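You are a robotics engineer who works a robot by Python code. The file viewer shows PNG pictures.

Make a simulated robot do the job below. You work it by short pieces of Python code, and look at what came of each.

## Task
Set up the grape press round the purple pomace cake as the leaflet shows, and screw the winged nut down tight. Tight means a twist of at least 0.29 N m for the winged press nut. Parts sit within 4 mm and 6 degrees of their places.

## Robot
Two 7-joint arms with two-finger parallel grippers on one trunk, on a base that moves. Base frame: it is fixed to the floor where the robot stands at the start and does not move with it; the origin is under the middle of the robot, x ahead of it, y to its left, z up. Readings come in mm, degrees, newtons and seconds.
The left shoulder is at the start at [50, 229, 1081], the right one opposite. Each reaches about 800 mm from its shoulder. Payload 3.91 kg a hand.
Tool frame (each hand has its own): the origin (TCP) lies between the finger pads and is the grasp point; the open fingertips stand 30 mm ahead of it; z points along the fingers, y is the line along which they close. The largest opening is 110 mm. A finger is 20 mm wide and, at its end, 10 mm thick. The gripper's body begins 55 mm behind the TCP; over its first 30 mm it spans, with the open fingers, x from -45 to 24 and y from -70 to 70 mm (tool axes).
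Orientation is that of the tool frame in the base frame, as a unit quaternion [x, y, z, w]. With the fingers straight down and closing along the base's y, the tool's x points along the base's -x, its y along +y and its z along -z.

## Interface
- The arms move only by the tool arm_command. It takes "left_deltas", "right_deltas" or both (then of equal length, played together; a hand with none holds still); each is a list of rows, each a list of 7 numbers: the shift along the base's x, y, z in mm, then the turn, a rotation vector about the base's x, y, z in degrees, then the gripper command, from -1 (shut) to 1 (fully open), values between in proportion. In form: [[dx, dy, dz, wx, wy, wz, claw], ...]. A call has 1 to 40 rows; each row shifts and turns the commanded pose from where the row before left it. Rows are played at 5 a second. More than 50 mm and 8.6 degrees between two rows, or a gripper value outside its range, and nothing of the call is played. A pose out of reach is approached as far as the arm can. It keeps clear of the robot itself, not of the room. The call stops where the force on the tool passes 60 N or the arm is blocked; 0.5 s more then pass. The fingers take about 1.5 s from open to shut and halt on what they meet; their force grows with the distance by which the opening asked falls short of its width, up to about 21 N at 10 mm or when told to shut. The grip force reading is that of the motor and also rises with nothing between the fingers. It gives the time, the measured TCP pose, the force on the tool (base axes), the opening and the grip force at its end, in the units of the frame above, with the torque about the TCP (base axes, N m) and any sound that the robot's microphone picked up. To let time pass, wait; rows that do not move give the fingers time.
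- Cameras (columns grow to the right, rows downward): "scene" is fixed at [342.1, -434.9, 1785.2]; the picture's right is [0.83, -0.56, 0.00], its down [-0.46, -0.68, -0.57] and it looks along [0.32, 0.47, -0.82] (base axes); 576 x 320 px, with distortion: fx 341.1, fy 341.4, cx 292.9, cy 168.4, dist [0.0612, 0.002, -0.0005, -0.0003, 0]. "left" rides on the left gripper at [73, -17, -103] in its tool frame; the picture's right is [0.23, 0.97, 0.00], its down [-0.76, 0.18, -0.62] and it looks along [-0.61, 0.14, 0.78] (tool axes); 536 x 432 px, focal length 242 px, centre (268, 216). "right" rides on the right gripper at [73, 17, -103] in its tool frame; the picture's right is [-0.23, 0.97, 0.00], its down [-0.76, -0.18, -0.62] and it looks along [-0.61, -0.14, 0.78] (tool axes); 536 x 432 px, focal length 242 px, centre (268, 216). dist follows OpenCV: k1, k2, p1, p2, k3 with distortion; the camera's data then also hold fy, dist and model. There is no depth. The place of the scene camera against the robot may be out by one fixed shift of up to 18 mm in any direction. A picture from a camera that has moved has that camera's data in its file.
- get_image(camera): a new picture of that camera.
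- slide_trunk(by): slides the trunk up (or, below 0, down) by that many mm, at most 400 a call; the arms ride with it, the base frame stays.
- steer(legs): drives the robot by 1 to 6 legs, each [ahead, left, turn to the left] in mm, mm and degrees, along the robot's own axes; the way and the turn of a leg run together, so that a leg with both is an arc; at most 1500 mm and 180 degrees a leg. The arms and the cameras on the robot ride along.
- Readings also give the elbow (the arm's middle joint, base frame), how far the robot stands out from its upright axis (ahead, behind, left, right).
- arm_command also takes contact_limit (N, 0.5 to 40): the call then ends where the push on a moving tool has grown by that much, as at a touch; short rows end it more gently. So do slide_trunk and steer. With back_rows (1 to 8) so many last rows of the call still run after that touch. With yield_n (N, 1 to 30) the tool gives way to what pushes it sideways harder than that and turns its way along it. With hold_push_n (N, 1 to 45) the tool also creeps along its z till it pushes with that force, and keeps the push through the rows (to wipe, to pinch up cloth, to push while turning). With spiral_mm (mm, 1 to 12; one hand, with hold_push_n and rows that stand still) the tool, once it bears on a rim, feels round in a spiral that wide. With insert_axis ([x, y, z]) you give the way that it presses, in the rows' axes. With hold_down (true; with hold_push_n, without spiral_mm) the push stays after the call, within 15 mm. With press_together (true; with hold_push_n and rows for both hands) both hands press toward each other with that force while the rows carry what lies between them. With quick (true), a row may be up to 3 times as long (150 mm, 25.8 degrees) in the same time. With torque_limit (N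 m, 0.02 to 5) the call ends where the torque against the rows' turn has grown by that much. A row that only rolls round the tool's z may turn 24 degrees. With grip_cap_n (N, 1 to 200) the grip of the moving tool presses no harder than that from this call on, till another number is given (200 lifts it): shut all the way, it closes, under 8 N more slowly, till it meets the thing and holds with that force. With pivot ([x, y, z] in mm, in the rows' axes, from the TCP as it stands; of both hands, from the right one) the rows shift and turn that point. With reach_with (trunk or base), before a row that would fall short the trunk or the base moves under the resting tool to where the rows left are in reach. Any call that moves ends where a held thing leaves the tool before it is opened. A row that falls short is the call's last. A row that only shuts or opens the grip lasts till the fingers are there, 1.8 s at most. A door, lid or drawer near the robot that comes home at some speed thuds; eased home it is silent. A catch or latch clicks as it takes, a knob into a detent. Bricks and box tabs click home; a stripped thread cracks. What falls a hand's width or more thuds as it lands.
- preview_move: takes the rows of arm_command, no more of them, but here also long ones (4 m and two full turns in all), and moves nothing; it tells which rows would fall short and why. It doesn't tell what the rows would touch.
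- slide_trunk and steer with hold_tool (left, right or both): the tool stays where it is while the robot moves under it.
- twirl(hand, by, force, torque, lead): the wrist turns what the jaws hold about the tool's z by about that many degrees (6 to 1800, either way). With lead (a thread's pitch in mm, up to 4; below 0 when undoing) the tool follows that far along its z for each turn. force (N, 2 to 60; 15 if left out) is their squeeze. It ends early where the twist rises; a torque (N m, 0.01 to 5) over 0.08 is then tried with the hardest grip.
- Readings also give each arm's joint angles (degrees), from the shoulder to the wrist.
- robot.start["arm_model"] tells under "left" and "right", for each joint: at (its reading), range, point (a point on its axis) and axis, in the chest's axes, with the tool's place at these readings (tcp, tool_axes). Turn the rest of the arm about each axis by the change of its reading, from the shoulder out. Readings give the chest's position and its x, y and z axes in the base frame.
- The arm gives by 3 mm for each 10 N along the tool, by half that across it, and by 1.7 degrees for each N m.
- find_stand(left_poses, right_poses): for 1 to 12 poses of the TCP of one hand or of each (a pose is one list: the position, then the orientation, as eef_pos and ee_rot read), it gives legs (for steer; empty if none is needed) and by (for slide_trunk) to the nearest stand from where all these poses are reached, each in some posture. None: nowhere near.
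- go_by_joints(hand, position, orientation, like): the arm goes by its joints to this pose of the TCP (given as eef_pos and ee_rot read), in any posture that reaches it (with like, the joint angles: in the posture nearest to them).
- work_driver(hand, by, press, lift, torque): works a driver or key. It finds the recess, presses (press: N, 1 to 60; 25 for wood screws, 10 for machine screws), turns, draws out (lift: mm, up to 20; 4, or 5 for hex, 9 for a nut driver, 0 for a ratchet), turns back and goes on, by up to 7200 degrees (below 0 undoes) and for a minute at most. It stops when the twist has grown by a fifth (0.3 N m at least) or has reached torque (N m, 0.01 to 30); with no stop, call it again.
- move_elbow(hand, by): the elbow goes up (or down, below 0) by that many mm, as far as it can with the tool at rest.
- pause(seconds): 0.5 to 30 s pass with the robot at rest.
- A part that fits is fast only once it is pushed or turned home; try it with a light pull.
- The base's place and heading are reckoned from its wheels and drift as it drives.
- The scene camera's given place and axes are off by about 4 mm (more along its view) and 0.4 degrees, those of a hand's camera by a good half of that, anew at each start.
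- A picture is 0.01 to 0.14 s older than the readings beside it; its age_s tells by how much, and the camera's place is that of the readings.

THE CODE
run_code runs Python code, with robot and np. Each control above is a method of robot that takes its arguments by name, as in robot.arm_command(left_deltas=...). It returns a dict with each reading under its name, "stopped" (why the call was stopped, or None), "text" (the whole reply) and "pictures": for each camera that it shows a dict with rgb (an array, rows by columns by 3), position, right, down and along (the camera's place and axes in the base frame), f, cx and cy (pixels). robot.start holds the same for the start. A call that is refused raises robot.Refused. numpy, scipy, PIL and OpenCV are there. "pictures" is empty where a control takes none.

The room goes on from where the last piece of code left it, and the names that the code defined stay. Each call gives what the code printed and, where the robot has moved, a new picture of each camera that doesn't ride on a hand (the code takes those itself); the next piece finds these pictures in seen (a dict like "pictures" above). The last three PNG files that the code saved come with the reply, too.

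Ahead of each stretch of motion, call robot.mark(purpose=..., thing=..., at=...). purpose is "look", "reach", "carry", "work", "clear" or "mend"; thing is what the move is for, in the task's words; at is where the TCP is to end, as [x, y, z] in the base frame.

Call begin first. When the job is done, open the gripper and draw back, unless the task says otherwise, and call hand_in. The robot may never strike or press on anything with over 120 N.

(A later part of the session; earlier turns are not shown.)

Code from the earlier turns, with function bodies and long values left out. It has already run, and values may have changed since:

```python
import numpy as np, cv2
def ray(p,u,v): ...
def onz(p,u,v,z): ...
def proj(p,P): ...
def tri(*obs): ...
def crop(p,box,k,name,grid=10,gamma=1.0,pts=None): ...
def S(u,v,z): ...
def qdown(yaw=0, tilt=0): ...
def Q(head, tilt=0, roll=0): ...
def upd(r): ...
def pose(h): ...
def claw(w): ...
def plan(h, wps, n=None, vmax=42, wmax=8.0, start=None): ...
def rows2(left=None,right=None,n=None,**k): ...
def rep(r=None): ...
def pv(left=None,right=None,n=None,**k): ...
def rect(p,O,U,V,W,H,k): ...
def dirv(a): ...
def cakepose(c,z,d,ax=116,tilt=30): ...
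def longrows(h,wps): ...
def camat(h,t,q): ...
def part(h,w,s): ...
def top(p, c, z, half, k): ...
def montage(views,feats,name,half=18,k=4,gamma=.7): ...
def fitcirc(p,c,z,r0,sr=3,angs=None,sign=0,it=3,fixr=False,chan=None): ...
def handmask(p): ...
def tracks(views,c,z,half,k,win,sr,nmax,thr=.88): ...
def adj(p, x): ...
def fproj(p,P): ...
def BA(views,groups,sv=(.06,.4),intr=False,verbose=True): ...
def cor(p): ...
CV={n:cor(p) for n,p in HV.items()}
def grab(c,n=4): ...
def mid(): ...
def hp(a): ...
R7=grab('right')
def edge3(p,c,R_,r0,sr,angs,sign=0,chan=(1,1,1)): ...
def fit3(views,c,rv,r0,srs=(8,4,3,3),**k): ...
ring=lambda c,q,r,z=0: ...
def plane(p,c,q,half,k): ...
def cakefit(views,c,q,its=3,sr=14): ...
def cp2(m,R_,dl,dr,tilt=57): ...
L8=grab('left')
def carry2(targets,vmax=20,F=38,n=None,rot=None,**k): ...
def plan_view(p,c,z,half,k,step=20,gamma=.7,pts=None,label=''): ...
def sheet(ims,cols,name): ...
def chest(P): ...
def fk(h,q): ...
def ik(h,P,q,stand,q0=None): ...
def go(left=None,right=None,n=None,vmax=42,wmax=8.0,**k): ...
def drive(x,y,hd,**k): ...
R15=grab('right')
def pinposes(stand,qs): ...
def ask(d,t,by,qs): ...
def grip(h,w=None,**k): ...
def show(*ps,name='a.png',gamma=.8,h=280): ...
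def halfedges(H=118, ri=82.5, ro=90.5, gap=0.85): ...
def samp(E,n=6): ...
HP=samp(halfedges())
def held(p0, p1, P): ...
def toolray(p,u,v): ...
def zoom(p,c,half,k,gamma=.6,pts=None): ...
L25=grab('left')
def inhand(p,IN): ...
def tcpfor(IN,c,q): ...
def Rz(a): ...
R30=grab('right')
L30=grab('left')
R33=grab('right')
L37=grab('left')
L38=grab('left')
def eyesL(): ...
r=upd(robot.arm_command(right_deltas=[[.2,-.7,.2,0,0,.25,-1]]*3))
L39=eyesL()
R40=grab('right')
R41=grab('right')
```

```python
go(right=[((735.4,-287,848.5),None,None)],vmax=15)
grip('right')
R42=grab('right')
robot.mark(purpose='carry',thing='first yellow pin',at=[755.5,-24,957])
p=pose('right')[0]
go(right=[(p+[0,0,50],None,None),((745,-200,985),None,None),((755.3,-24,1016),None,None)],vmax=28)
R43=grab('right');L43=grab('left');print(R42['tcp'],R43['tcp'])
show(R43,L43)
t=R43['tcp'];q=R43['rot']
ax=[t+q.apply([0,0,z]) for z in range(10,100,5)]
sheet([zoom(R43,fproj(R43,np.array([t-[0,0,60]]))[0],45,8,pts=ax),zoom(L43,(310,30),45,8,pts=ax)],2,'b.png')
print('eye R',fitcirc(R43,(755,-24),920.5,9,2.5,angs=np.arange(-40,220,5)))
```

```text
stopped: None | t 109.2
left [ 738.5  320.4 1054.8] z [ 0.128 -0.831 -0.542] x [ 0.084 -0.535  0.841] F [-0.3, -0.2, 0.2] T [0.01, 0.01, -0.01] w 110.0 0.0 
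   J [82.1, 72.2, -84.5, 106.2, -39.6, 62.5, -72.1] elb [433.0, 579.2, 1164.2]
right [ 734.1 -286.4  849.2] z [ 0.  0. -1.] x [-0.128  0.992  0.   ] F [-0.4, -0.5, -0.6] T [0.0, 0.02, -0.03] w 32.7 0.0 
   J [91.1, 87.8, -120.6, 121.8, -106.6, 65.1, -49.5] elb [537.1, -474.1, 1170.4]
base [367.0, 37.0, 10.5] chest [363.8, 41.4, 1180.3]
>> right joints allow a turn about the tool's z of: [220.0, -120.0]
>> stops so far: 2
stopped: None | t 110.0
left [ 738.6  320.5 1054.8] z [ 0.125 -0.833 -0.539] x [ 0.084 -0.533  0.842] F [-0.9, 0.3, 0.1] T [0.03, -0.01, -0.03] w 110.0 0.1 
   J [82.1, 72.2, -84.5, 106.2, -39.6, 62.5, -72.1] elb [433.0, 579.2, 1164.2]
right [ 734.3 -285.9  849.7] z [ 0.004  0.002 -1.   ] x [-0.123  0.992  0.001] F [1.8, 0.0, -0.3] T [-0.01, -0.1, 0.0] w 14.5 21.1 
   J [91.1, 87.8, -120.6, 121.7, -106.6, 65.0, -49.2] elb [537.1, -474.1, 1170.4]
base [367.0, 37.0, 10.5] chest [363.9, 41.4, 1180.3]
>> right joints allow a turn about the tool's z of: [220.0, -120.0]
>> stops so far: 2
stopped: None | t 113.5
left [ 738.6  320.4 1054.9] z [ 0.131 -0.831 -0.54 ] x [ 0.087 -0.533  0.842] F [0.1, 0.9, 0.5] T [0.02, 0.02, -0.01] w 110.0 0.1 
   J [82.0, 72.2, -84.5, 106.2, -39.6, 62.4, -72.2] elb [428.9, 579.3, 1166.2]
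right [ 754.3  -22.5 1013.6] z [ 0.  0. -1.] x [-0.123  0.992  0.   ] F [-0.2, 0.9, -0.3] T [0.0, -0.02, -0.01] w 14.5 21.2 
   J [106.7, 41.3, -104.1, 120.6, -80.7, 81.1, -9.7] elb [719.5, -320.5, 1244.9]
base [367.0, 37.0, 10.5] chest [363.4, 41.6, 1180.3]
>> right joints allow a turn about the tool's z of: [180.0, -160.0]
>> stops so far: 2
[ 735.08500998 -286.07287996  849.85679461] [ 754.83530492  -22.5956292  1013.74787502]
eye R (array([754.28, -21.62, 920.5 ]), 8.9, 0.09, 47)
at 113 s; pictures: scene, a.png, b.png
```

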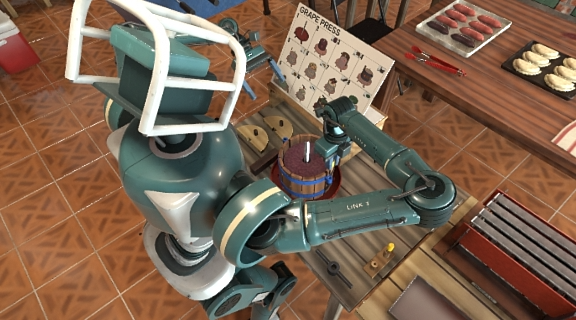

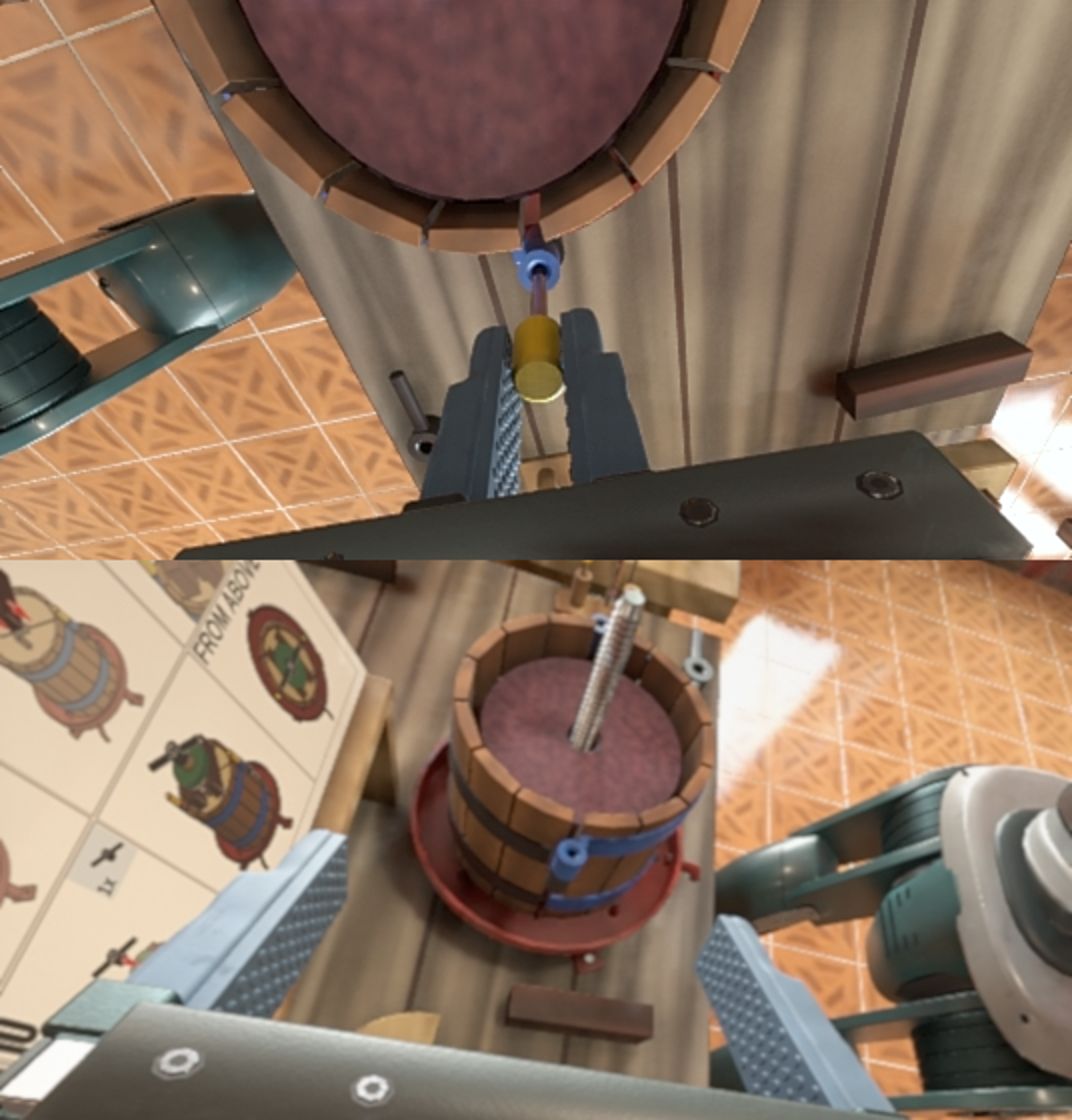

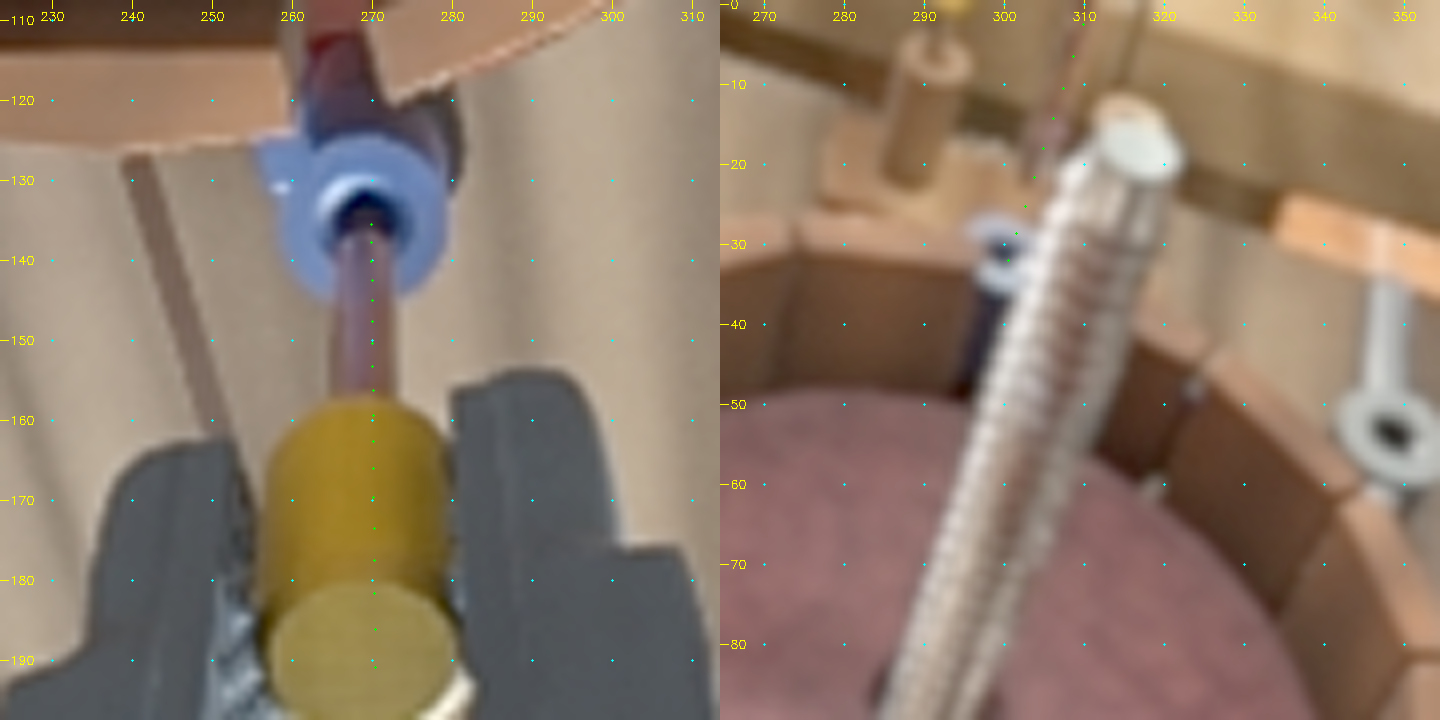

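```python
r=upd(robot.arm_command(right_deltas=[[.5,-1.2,-4,0,0,0,-1]]+[[0,0,-4,0,0,0,-1]]*13,contact_limit=7));rep(r)
R44=grab('right');L44=grab('left');t=R44['tcp'];q=R44['rot'];print(t)
ax=[t+q.apply([0,0,z]) for z in range(10,100,5)]
sheet([zoom(R44,(270,160),45,8,pts=ax),zoom(L44,(310,30),45,8,pts=ax)],2,'b.png')
```

```text
stopped: None | t 116.8
left [ 738.5  320.5 1054.8] z [ 0.131 -0.831 -0.54 ] x [ 0.087 -0.533  0.842] F [-0.1, -0.3, 0.0] T [0.02, 0.01, -0.02] w 110.0 0.1 
   J [82.0, 72.2, -84.5, 106.2, -39.6, 62.4, -72.2] elb [428.9, 579.3, 1166.2]
right [755.6 -24.6 958.2] z [ 0.  0. -1.] x [-0.123  0.992  0.   ] F [0.2, 0.0, -0.2] T [0.0, 0.0, -0.03] w 14.5 20.3 
   J [100.2, 40.8, -108.0, 120.5, -89.1, 76.3, -8.3] elb [724.1, -316.9, 1216.6]
base [367.0, 37.0, 10.5] chest [363.4, 41.7, 1180.3]
>> right joints allow a turn about the tool's z of: [180.0, -160.0]
>> stops so far: 2
[755.2535459  -24.63205336 958.05886804]
at 117 s; pictures: scene, b.png
```

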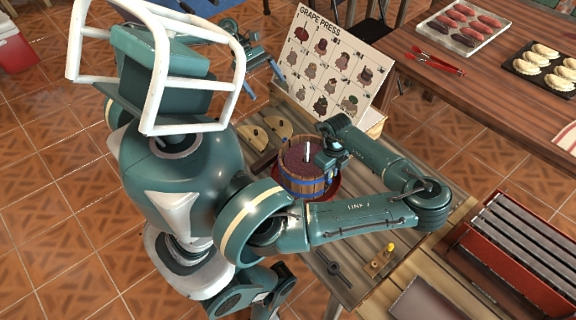

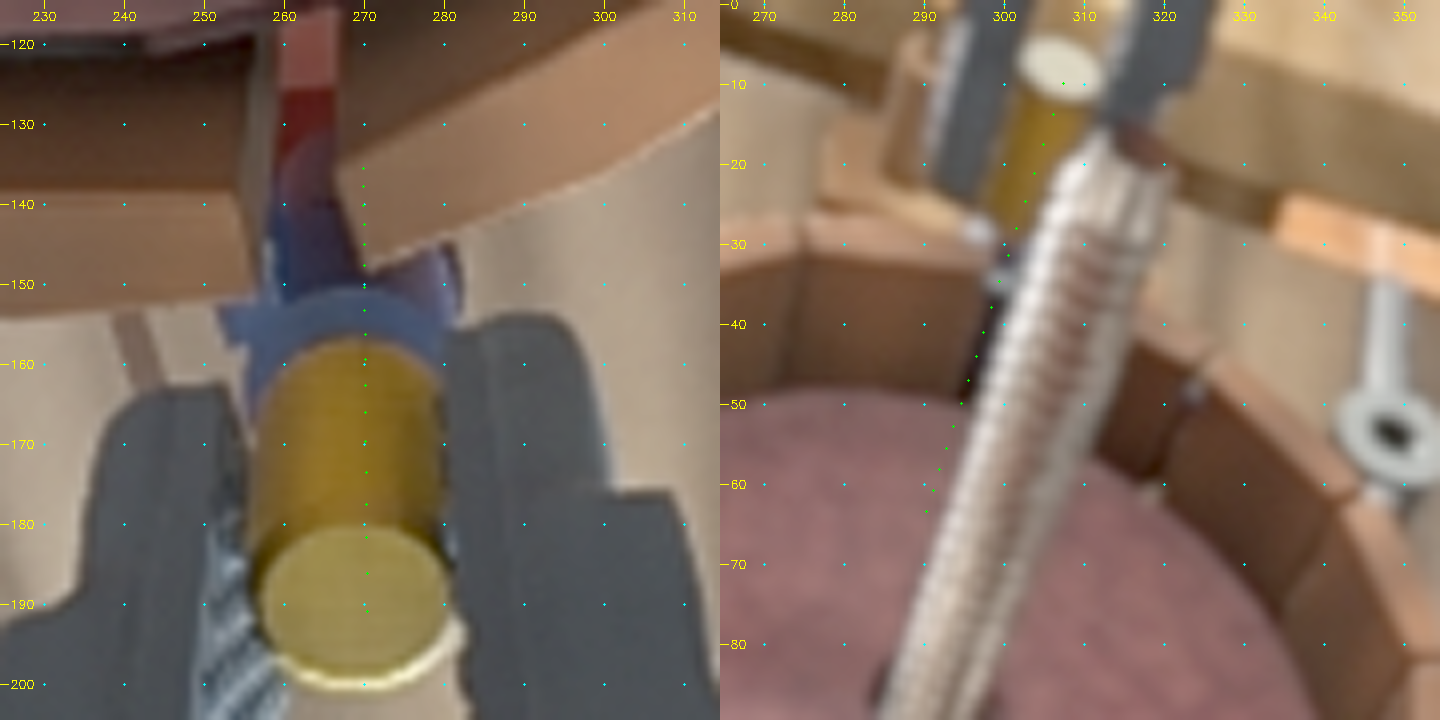

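```python
r=upd(robot.arm_command(right_deltas=[[0,0,-2,0,0,0,-1]]*5,contact_limit=4));rep(r)
R45=grab('right');L45=grab('left');print(R45['tcp'])
sheet([zoom(R45,(270,160),45,8),zoom(L45,(310,30),45,8)],2,'b.png')
if r['stopped'] and R45['tcp'][2]<957:
    robot.mark(purpose='clear',thing='first yellow pin',at=[756,-30,990])
    grip('right',32)
    robot.mark(purpose='reach',thing='second yellow pin',at=[798,-277.5,849])
    p=pose('right')[0]
    go(right=[(p+[0,-2,30],None,None),((775,-120,975),None,None),((797,-268,915),None,None),((797.6,-277.3,884),None,None)],vmax=32)
    R46=grab('right');L46=eyesL();print(R46['tcp'],fitcirc(R46,(797,-278),839,7,2.5))
    show(R46,L46)
```

```text
stopped: stopped in row 5 (right hand): the force on the tool changed by as much as was asked; the commanded pose now lies on the row's line, as far along as the tool got | t 118.3
left [ 738.5  320.4 1054.8] z [ 0.131 -0.831 -0.54 ] x [ 0.087 -0.533  0.842] F [0.6, 0.5, -0.6] T [0.03, 0.0, 0.02] w 110.0 0.1 
   J [82.0, 72.2, -84.5, 106.2, -39.6, 62.4, -72.2] elb [428.9, 579.3, 1166.2]
right [754.6 -25.3 952.8] z [ 0.  0. -1.] x [-0.123  0.992  0.   ] F [-0.6, -0.8, 0.5] T [-0.01, -0.03, 0.0] w 14.5 21.3 
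   J [99.5, 40.7, -108.4, 120.3, -90.0, 75.8, -8.3] elb [730.0, -314.2, 1215.2]
base [367.0, 37.0, 10.5] chest [363.4, 41.7, 1180.3]
>> right joints allow a turn about the tool's z of: [180.0, -160.0]
>> stops so far: 2
>> stopped in row 5 (right hand): the force on the tool changed by as much as was asked; the commanded pose now lies on the row's line, as far along as the tool got
[755.12367574 -25.38625083 952.99300883]
stopped: None | t 119.1
left [ 738.5  320.5 1054.8] z [ 0.131 -0.831 -0.54 ] x [ 0.087 -0.533  0.842] F [0.1, -0.6, 0.6] T [0.01, -0.01, 0.02] w 110.0 0.1 
   J [82.0, 72.2, -84.5, 106.2, -39.6, 62.4, -72.2] elb [428.9, 579.3, 1166.2]
right [754.6 -25.3 952.7] z [ 0.  0. -1.] x [-0.123  0.992  0.   ] F [-0.6, -0.5, -0.3] T [-0.01, 0.05, 0.02] w 31.8 0.1 
   J [99.4, 40.7, -108.4, 120.3, -90.0, 75.8, -8.3] elb [730.0, -314.2, 1215.2]
base [367.0, 37.0, 10.5] chest [363.4, 41.7, 1180.3]
>> right joints allow a turn about the tool's z of: [180.0, -160.0]
>> stops so far: 2
stopped: None | t 122.0
left [ 738.5  320.5 1054.5] z [ 0.131 -0.831 -0.54 ] x [ 0.087 -0.533  0.842] F [0.6, -0.8, -0.7] T [-0.03, 0.01, 0.0] w 110.0 0.0 
   J [82.0, 72.2, -84.5, 106.2, -39.6, 62.4, -72.2] elb [428.9, 579.3, 1166.2]
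right [ 796.4 -277.7  881.8] z [ 0.  0. -1.] x [-0.123  0.992  0.   ] F [-0.4, -1.1, 0.0] T [-0.04, 0.04, 0.02] w 31.8 0.0 
   J [95.2, 79.7, -116.8, 112.2, -97.6, 69.5, -53.2] elb [582.9, -457.5, 1180.8]
base [367.0, 37.0, 10.5] chest [363.4, 41.6, 1180.2]
>> right joints allow a turn about the tool's z of: [220.0, -110.0]
>> stops so far: 2
blue eye L (array([725.4 , 183.37, 920.5 ]), 9.34, 0.1, 68) R (array([754.13, -26.24, 920.5 ]), 9.0, 0.44, 30)
[ 796.92566421 -277.8016696   881.78896657] (array([ 796.97, -277.45,  839.  ]), 7.31, 0.88, 65)
at 122 s; pictures: scene, b.png, a.png
```

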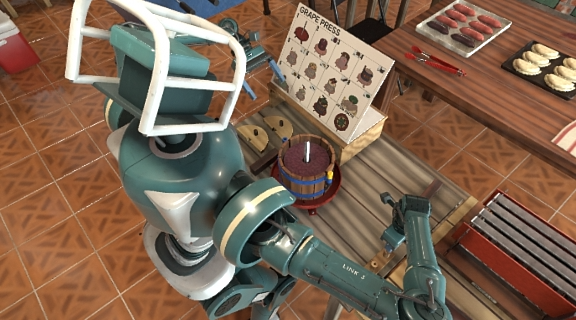

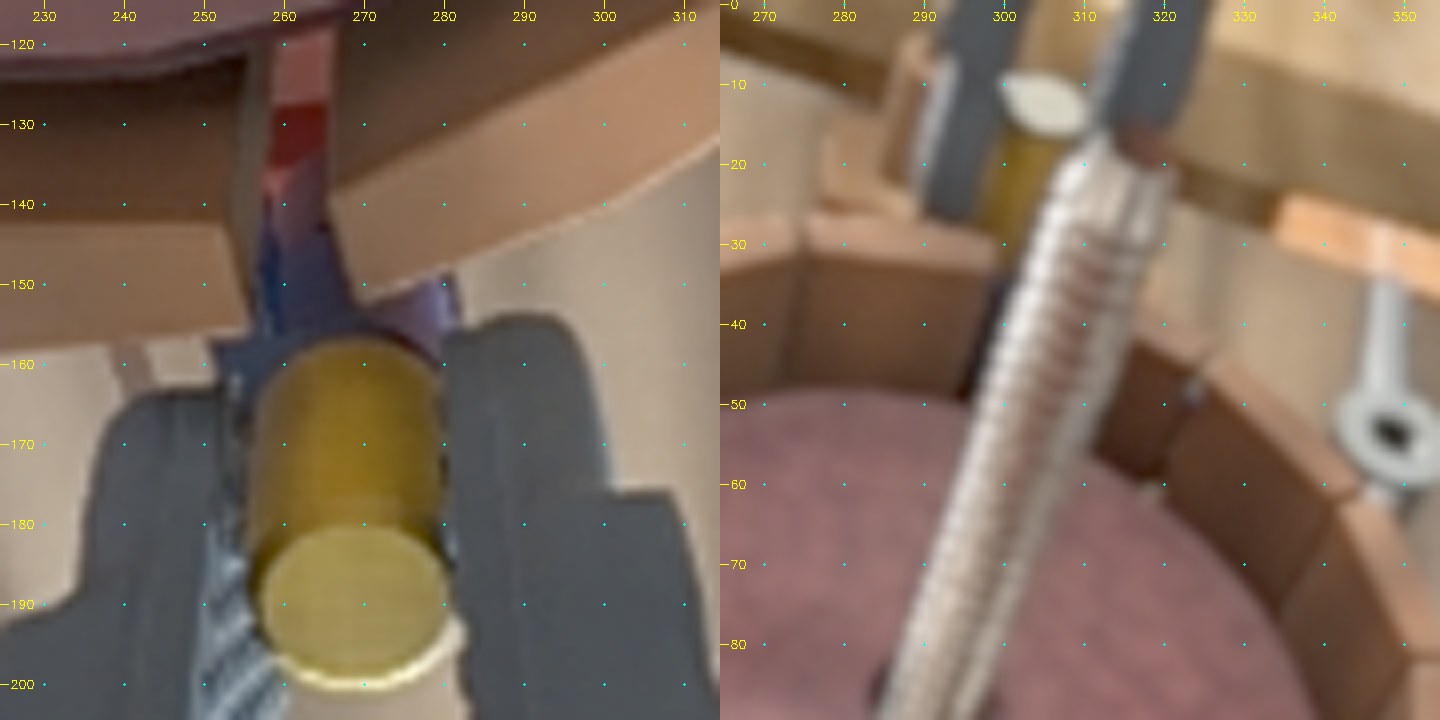

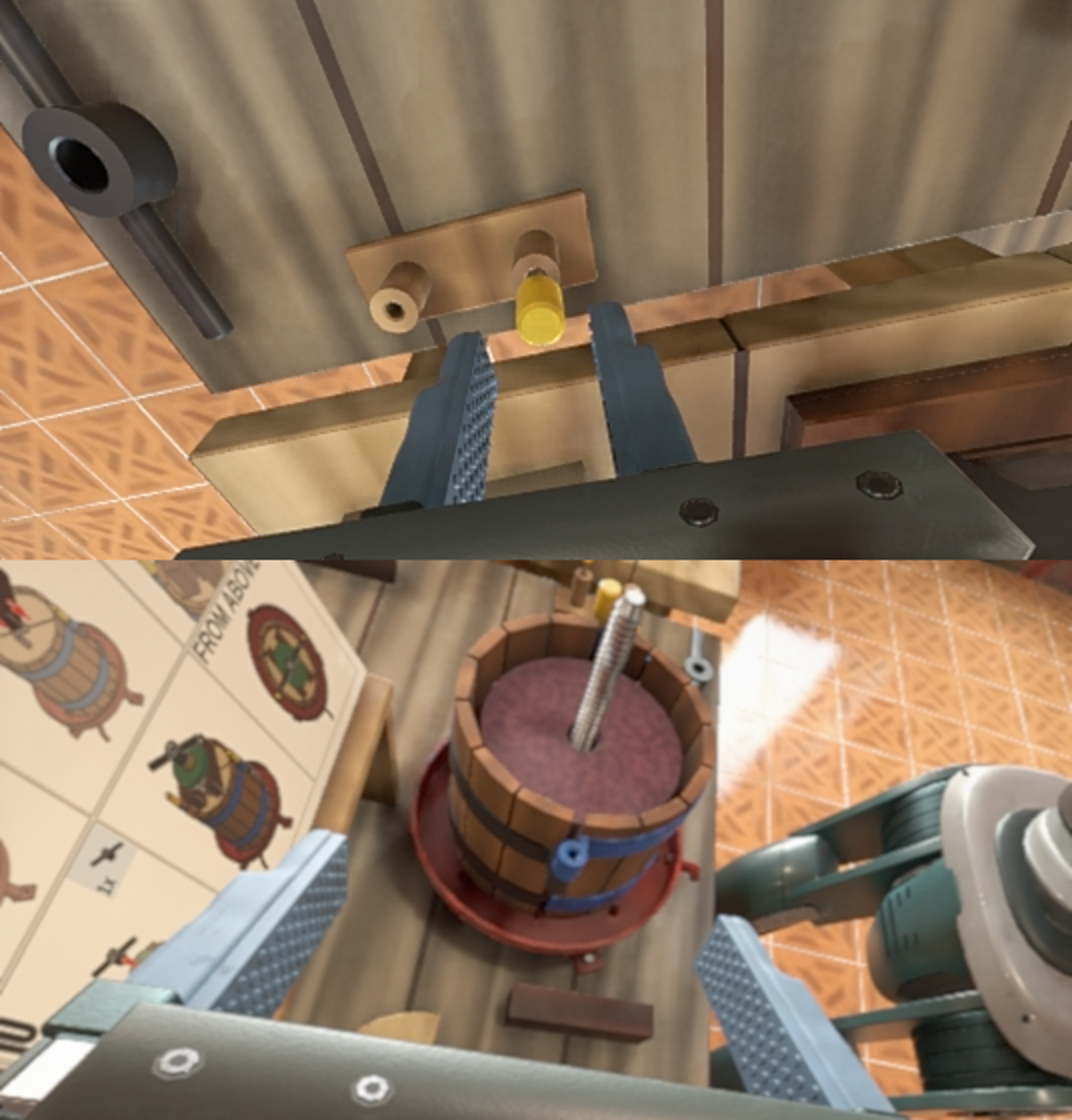

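```python
go(right=[((797.3,-277.6,849.5),None,None)],vmax=15)
grip('right')
R47=grab('right')
robot.mark(purpose='carry',thing='second yellow pin',at=[726,181.5,953])
p=pose('right')[0]
W=[(p+[0,0,52],None,None),((800,-160,1015),None,None),((800,40,1032),None,None),((775,140,1030),None,None),((726,181.5,1014),None,None)]
pv(right=W,vmax=32);go(right=W,vmax=32)
R48=grab('right');L48=grab('left');print(R47['tcp'],R48['tcp'])
show(R48,L48)
t=R48['tcp'];q=R48['rot']
ax=[t+q.apply([0,0,z]) for z in range(10,100,5)]
sheet([zoom(R48,fproj(R48,np.array([t-[0,0,60]]))[0],45,8,pts=ax),zoom(L48,(295,120),45,8,pts=ax)],2,'b.png')
print('eye L',fitcirc(R48,(726,183),920.5,9,2.5,angs=np.arange(-40,220,5)))
```

```text
stopped: None | t 123.3
left [ 738.5  320.4 1054.8] z [ 0.131 -0.831 -0.54 ] x [ 0.087 -0.533  0.842] F [-0.5, 0.1, 0.3] T [0.03, 0.0, 0.02] w 110.0 0.1 
   J [82.0, 72.2, -84.5, 106.2, -39.6, 62.5, -72.2] elb [428.9, 579.3, 1166.2]
right [ 797.1 -276.7  849.9] z [ 0.  0. -1.] x [-0.123  0.992  0.   ] F [0.2, 0.4, 0.3] T [0.01, 0.01, -0.02] w 31.8 0.1 
   J [91.0, 77.2, -118.1, 109.5, -99.5, 64.3, -52.3] elb [591.0, -454.0, 1172.5]
base [367.0, 37.0, 10.5] chest [363.4, 41.7, 1180.2]
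>> right joints allow a turn about the tool's z of: [220.0, -120.0]
>> stops so far: 2
stopped: None | t 124.1
left [ 738.4  320.5 1054.9] z [ 0.131 -0.831 -0.54 ] x [ 0.087 -0.533  0.842] F [1.1, 0.0, -0.2] T [-0.01, 0.02, -0.02] w 110.0 0.1 
   J [82.0, 72.2, -84.5, 106.2, -39.6, 62.5, -72.2] elb [428.9, 579.3, 1166.2]
right [ 795.8 -278.2  849.6] z [-0.004  0.001 -1.   ] x [-0.124  0.992  0.002] F [-2.6, 0.7, 0.2] T [0.0, 0.16, 0.01] w 15.0 21.0 
   J [90.9, 77.1, -118.1, 109.5, -99.3, 64.5, -52.3] elb [594.9, -452.4, 1171.5]
base [367.0, 37.0, 10.5] chest [363.2, 41.7, 1180.2]
>> right joints allow a turn about the tool's z of: [220.0, -120.0]
>> stops so far: 2
21 rows: every row is in reach
stopped: None | t 128.7
left [ 738.5  320.5 1054.8] z [ 0.131 -0.831 -0.54 ] x [ 0.087 -0.533  0.842] F [-0.5, -0.5, 0.2] T [-0.01, 0.02, -0.01] w 110.0 0.1 
   J [81.9, 72.2, -84.6, 106.2, -39.6, 62.4, -72.3] elb [428.9, 579.3, 1166.2]
right [ 728.1  181.5 1013.9] z [ 0.001  0.002 -1.   ] x [-0.126  0.992  0.001] F [0.1, 0.5, 0.3] T [-0.01, -0.02, 0.01] w 14.7 20.5 
   J [103.2, 2.7, -99.7, 92.9, -77.2, 80.4, 1.3] elb [750.5, -114.8, 1246.2]
base [367.0, 37.0, 10.5] chest [364.0, 40.9, 1181.1]
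>> right joints allow a turn about the tool's z of: [200.0, -170.0]
>> stops so far: 2
[ 796.33812464 -277.64439096  850.10165243] [ 728.59203593  181.22284949 1013.64897126]
eye L (array([725.44, 184.18, 920.5 ]), 9.07, 0.09, 51)
at 129 s; pictures: scene, a.png, b.png
```

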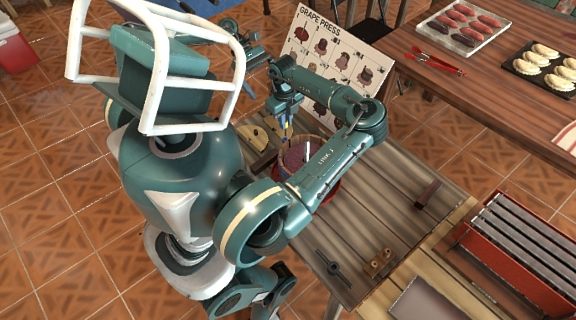

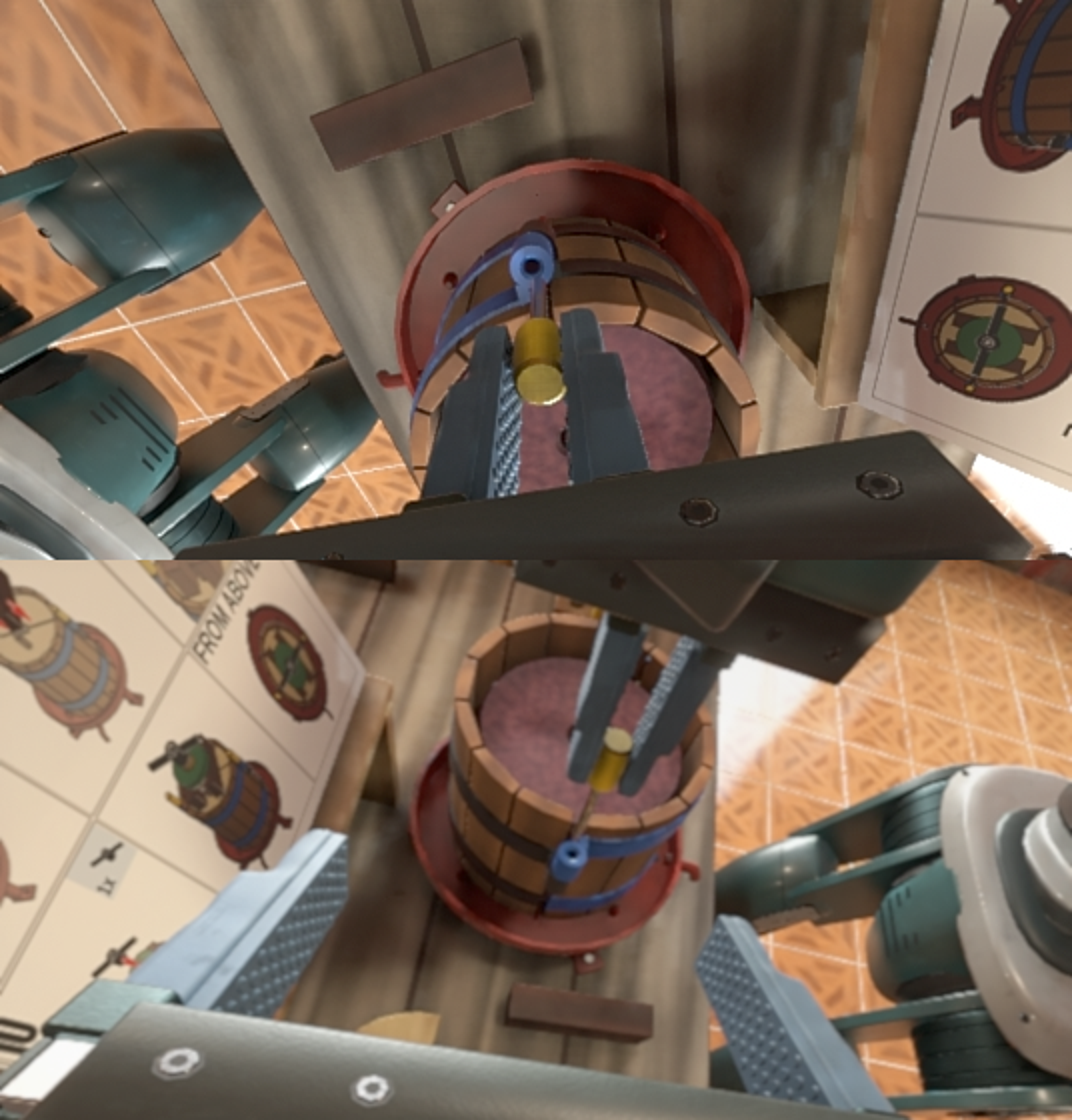

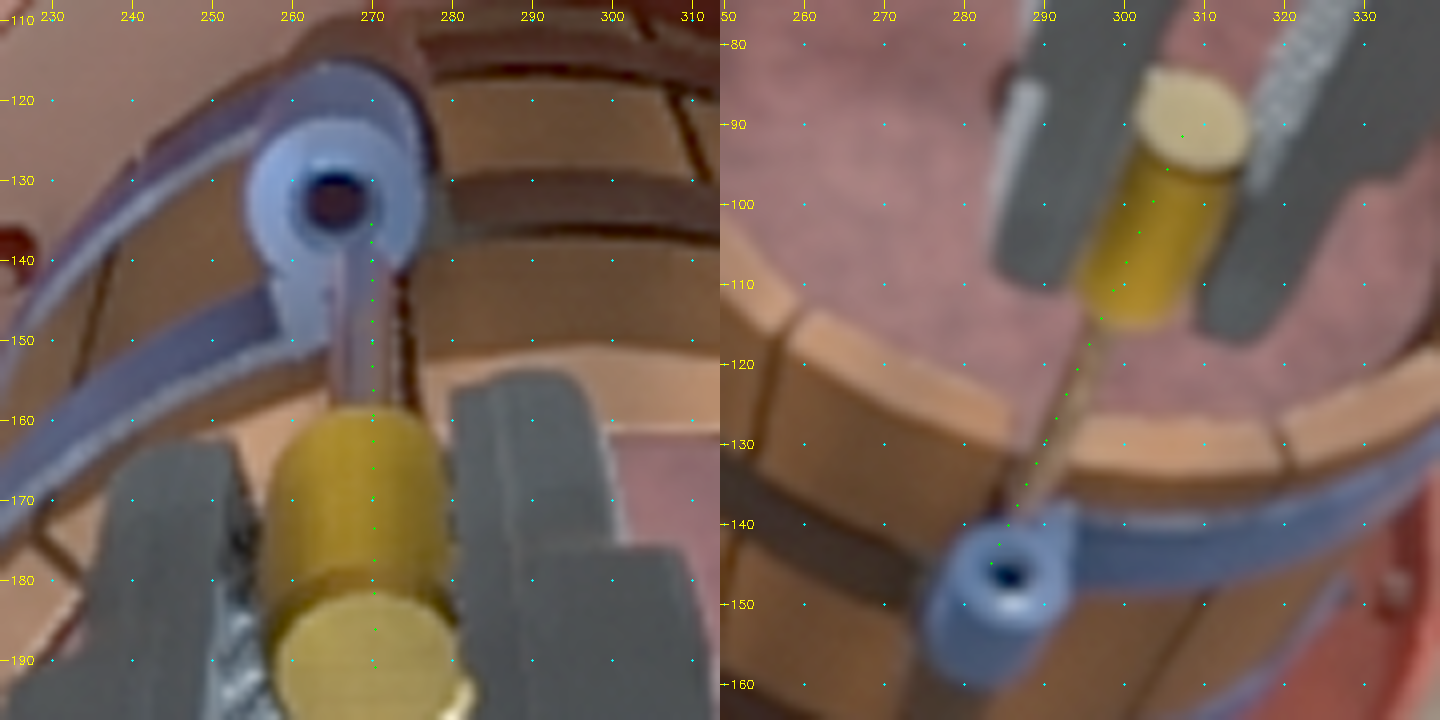

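```python
r=upd(robot.arm_command(right_deltas=[[-1.6,1.0,-1.5,0,0,0,-1],[-.8,.4,-2.5,0,0,0,-1]]+[[0,0,-4,0,0,0,-1]]*13+[[0,0,-2,0,0,0,-1]]*5,contact_limit=5));rep(r)
R49=grab('right');L49=grab('left');t=R49['tcp'];print(t)
sheet([zoom(R49,(270,160),45,8),zoom(L49,(285,150),45,8)],2,'b.png')
```

```text
stopped: stopped in row 7 (right hand): the force on the tool changed by as much as was asked; the commanded pose now lies on the row's line, as far along as the tool got | t 130.5
left [ 738.5  320.4 1054.8] z [ 0.131 -0.831 -0.54 ] x [ 0.087 -0.533  0.842] F [-0.7, -1.0, 0.9] T [0.0, -0.01, -0.02] w 110.0 0.1 
   J [81.9, 72.2, -84.6, 106.2, -39.6, 62.4, -72.3] elb [428.9, 579.3, 1166.2]
right [725.5 184.1 999.7] z [ 0.003  0.    -1.   ] x [-0.123  0.992 -0.   ] F [0.0, -0.5, 0.4] T [-0.06, 0.01, 0.02] w 14.7 21.2 
   J [101.8, 2.0, -100.9, 92.9, -78.6, 79.1, 1.9] elb [752.7, -110.9, 1240.5]
base [367.0, 37.0, 10.5] chest [364.1, 40.8, 1181.1]
>> right joints allow a turn about the tool's z of: [200.0, -170.0]
>> stops so far: 2
>> stopped in row 7 (right hand): the force on the tool changed by as much as was asked; the commanded pose now lies on the row's line, as far along as the tool got
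[725.83966218 183.66932169 999.31561198]
at 131 s; pictures: scene, b.png
```

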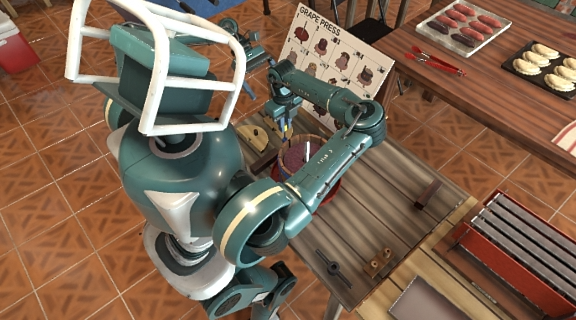

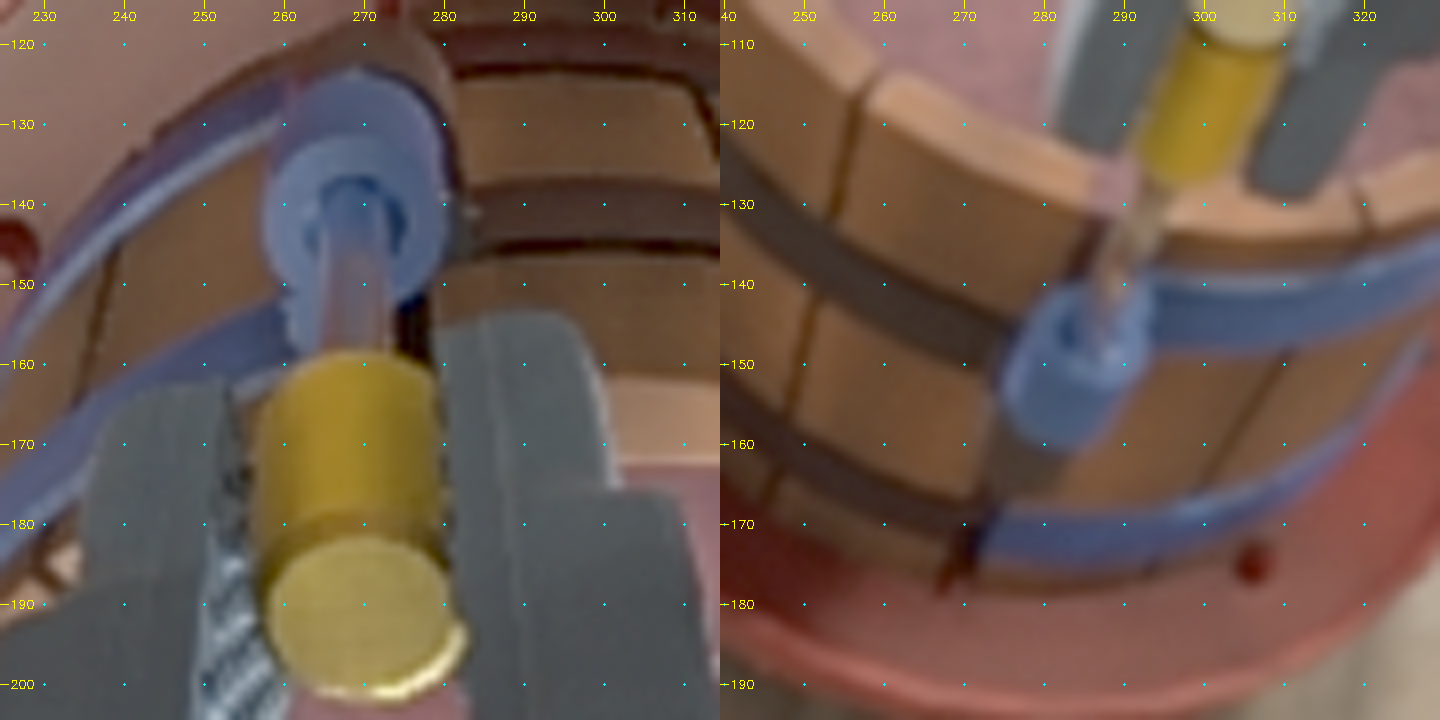

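```python
r=upd(robot.arm_command(right_deltas=[[.4,-2.2,0,0,0,0,-1],[0,0,-1.5,0,0,0,-1],[0,0,-2.5,0,0,0,-1]]+[[0,0,-4,0,0,0,-1]]*9+[[0,0,-2,0,0,0,-1]]*6,contact_limit=5));rep(r)
R49=grab('right');L49=grab('left');t=R49['tcp'];print(t)
sheet([zoom(R49,(270,160),45,8),zoom(L49,(285,150),45,8)],2,'b.png')
```

```text
stopped: stopped in row 18 (right hand): the force on the tool changed by as much as was asked; the commanded pose now lies on the row's line, as far along as the tool got | t 134.7
left [ 738.4  320.4 1054.8] z [ 0.127 -0.832 -0.54 ] x [ 0.086 -0.533  0.841] F [-0.7, -0.3, -0.4] T [0.0, -0.01, 0.01] w 110.0 0.2 
   J [81.9, 72.2, -84.5, 106.2, -39.6, 62.4, -72.3] elb [428.9, 579.3, 1166.2]
right [727.  181.5 953.1] z [ 0.003  0.    -1.   ] x [-0.123  0.992 -0.   ] F [0.7, -0.6, 0.4] T [-0.02, -0.01, -0.05] w 14.7 20.8 
   J [97.5, 1.5, -104.7, 92.8, -83.1, 75.2, 2.7] elb [757.2, -108.3, 1217.6]
base [367.0, 37.0, 10.5] chest [364.0, 40.8, 1181.0]
>> right joints allow a turn about the tool's z of: [170.0, -170.0]
>> stops so far: 2
>> stopped in row 18 (right hand): the force on the tool changed by as much as was asked; the commanded pose now lies on the row's line, as far along as the tool got
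[726.93607069 180.89751112 952.54247131]
at 135 s; pictures: scene, b.png
```

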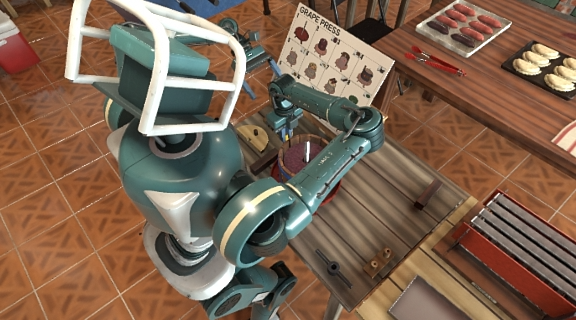

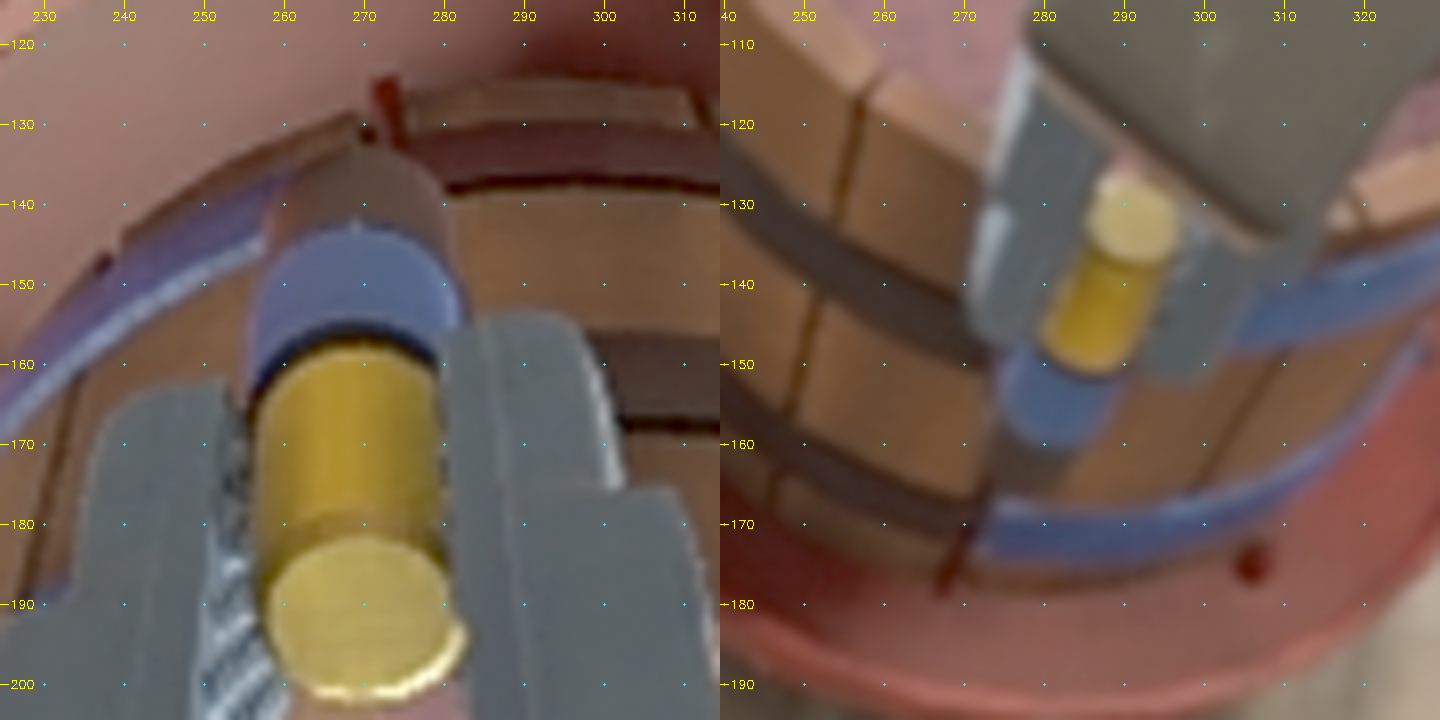

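```python
def shifted(p,d=(.6,-4,0),a=-.5,c=(741,83,0)):
    q=dict(p);R_=Rz(a);q['position']=R_.apply(p['position']-c)+c+d
    for k in('right','down','along'): q[k]=R_.apply(p[k])
    return q
L19c=shifted(L25)
print('knob far top',tri((L19c,158,94),(CV['L1'],300.3,172)),'near top',tri((L19c,218,155.5),(CV['L1'],321.5,141)))
print('corner',tri((L19c,222,91),(CV['L1'],279.5,151),(L30,220,204),(R7,333,51)),tri((L19c,272.5,139),(CV['L1'],297.5,118.5),(L30,296,240),(R7,280.5,29)))
sheet([plan_view(L19c,(715,330),776,190,2,label='776'),plan_view(CV['L1'],(715,330),776,190,2),plan_view(L19c,(800,300),880,190,2,label='880'),plan_view(CV['L1'],(800,300),880,190,2)],2,'a.png')
sheet([plan_view(p,(850,200),880,150,2,label=n) for n,p in(('L30',L30),('R48',R48),('R7',R7),('L38',L38))],2,'b.png')
```

```text
knob far top (array([812.5, 348.7, 799.7]), [0.4, 0.4]) near top (array([705.4, 363.8, 799. ]), [0.1, 0.1])
corner (array([779.3, 269.6, 775.9]), [1.1, 1.3, 0.6, 0.4]) (array([677.8, 283. , 777.5]), [1.1, 1.5, 1.4, 2.2])
at 135 s; pictures: a.png, b.png
```

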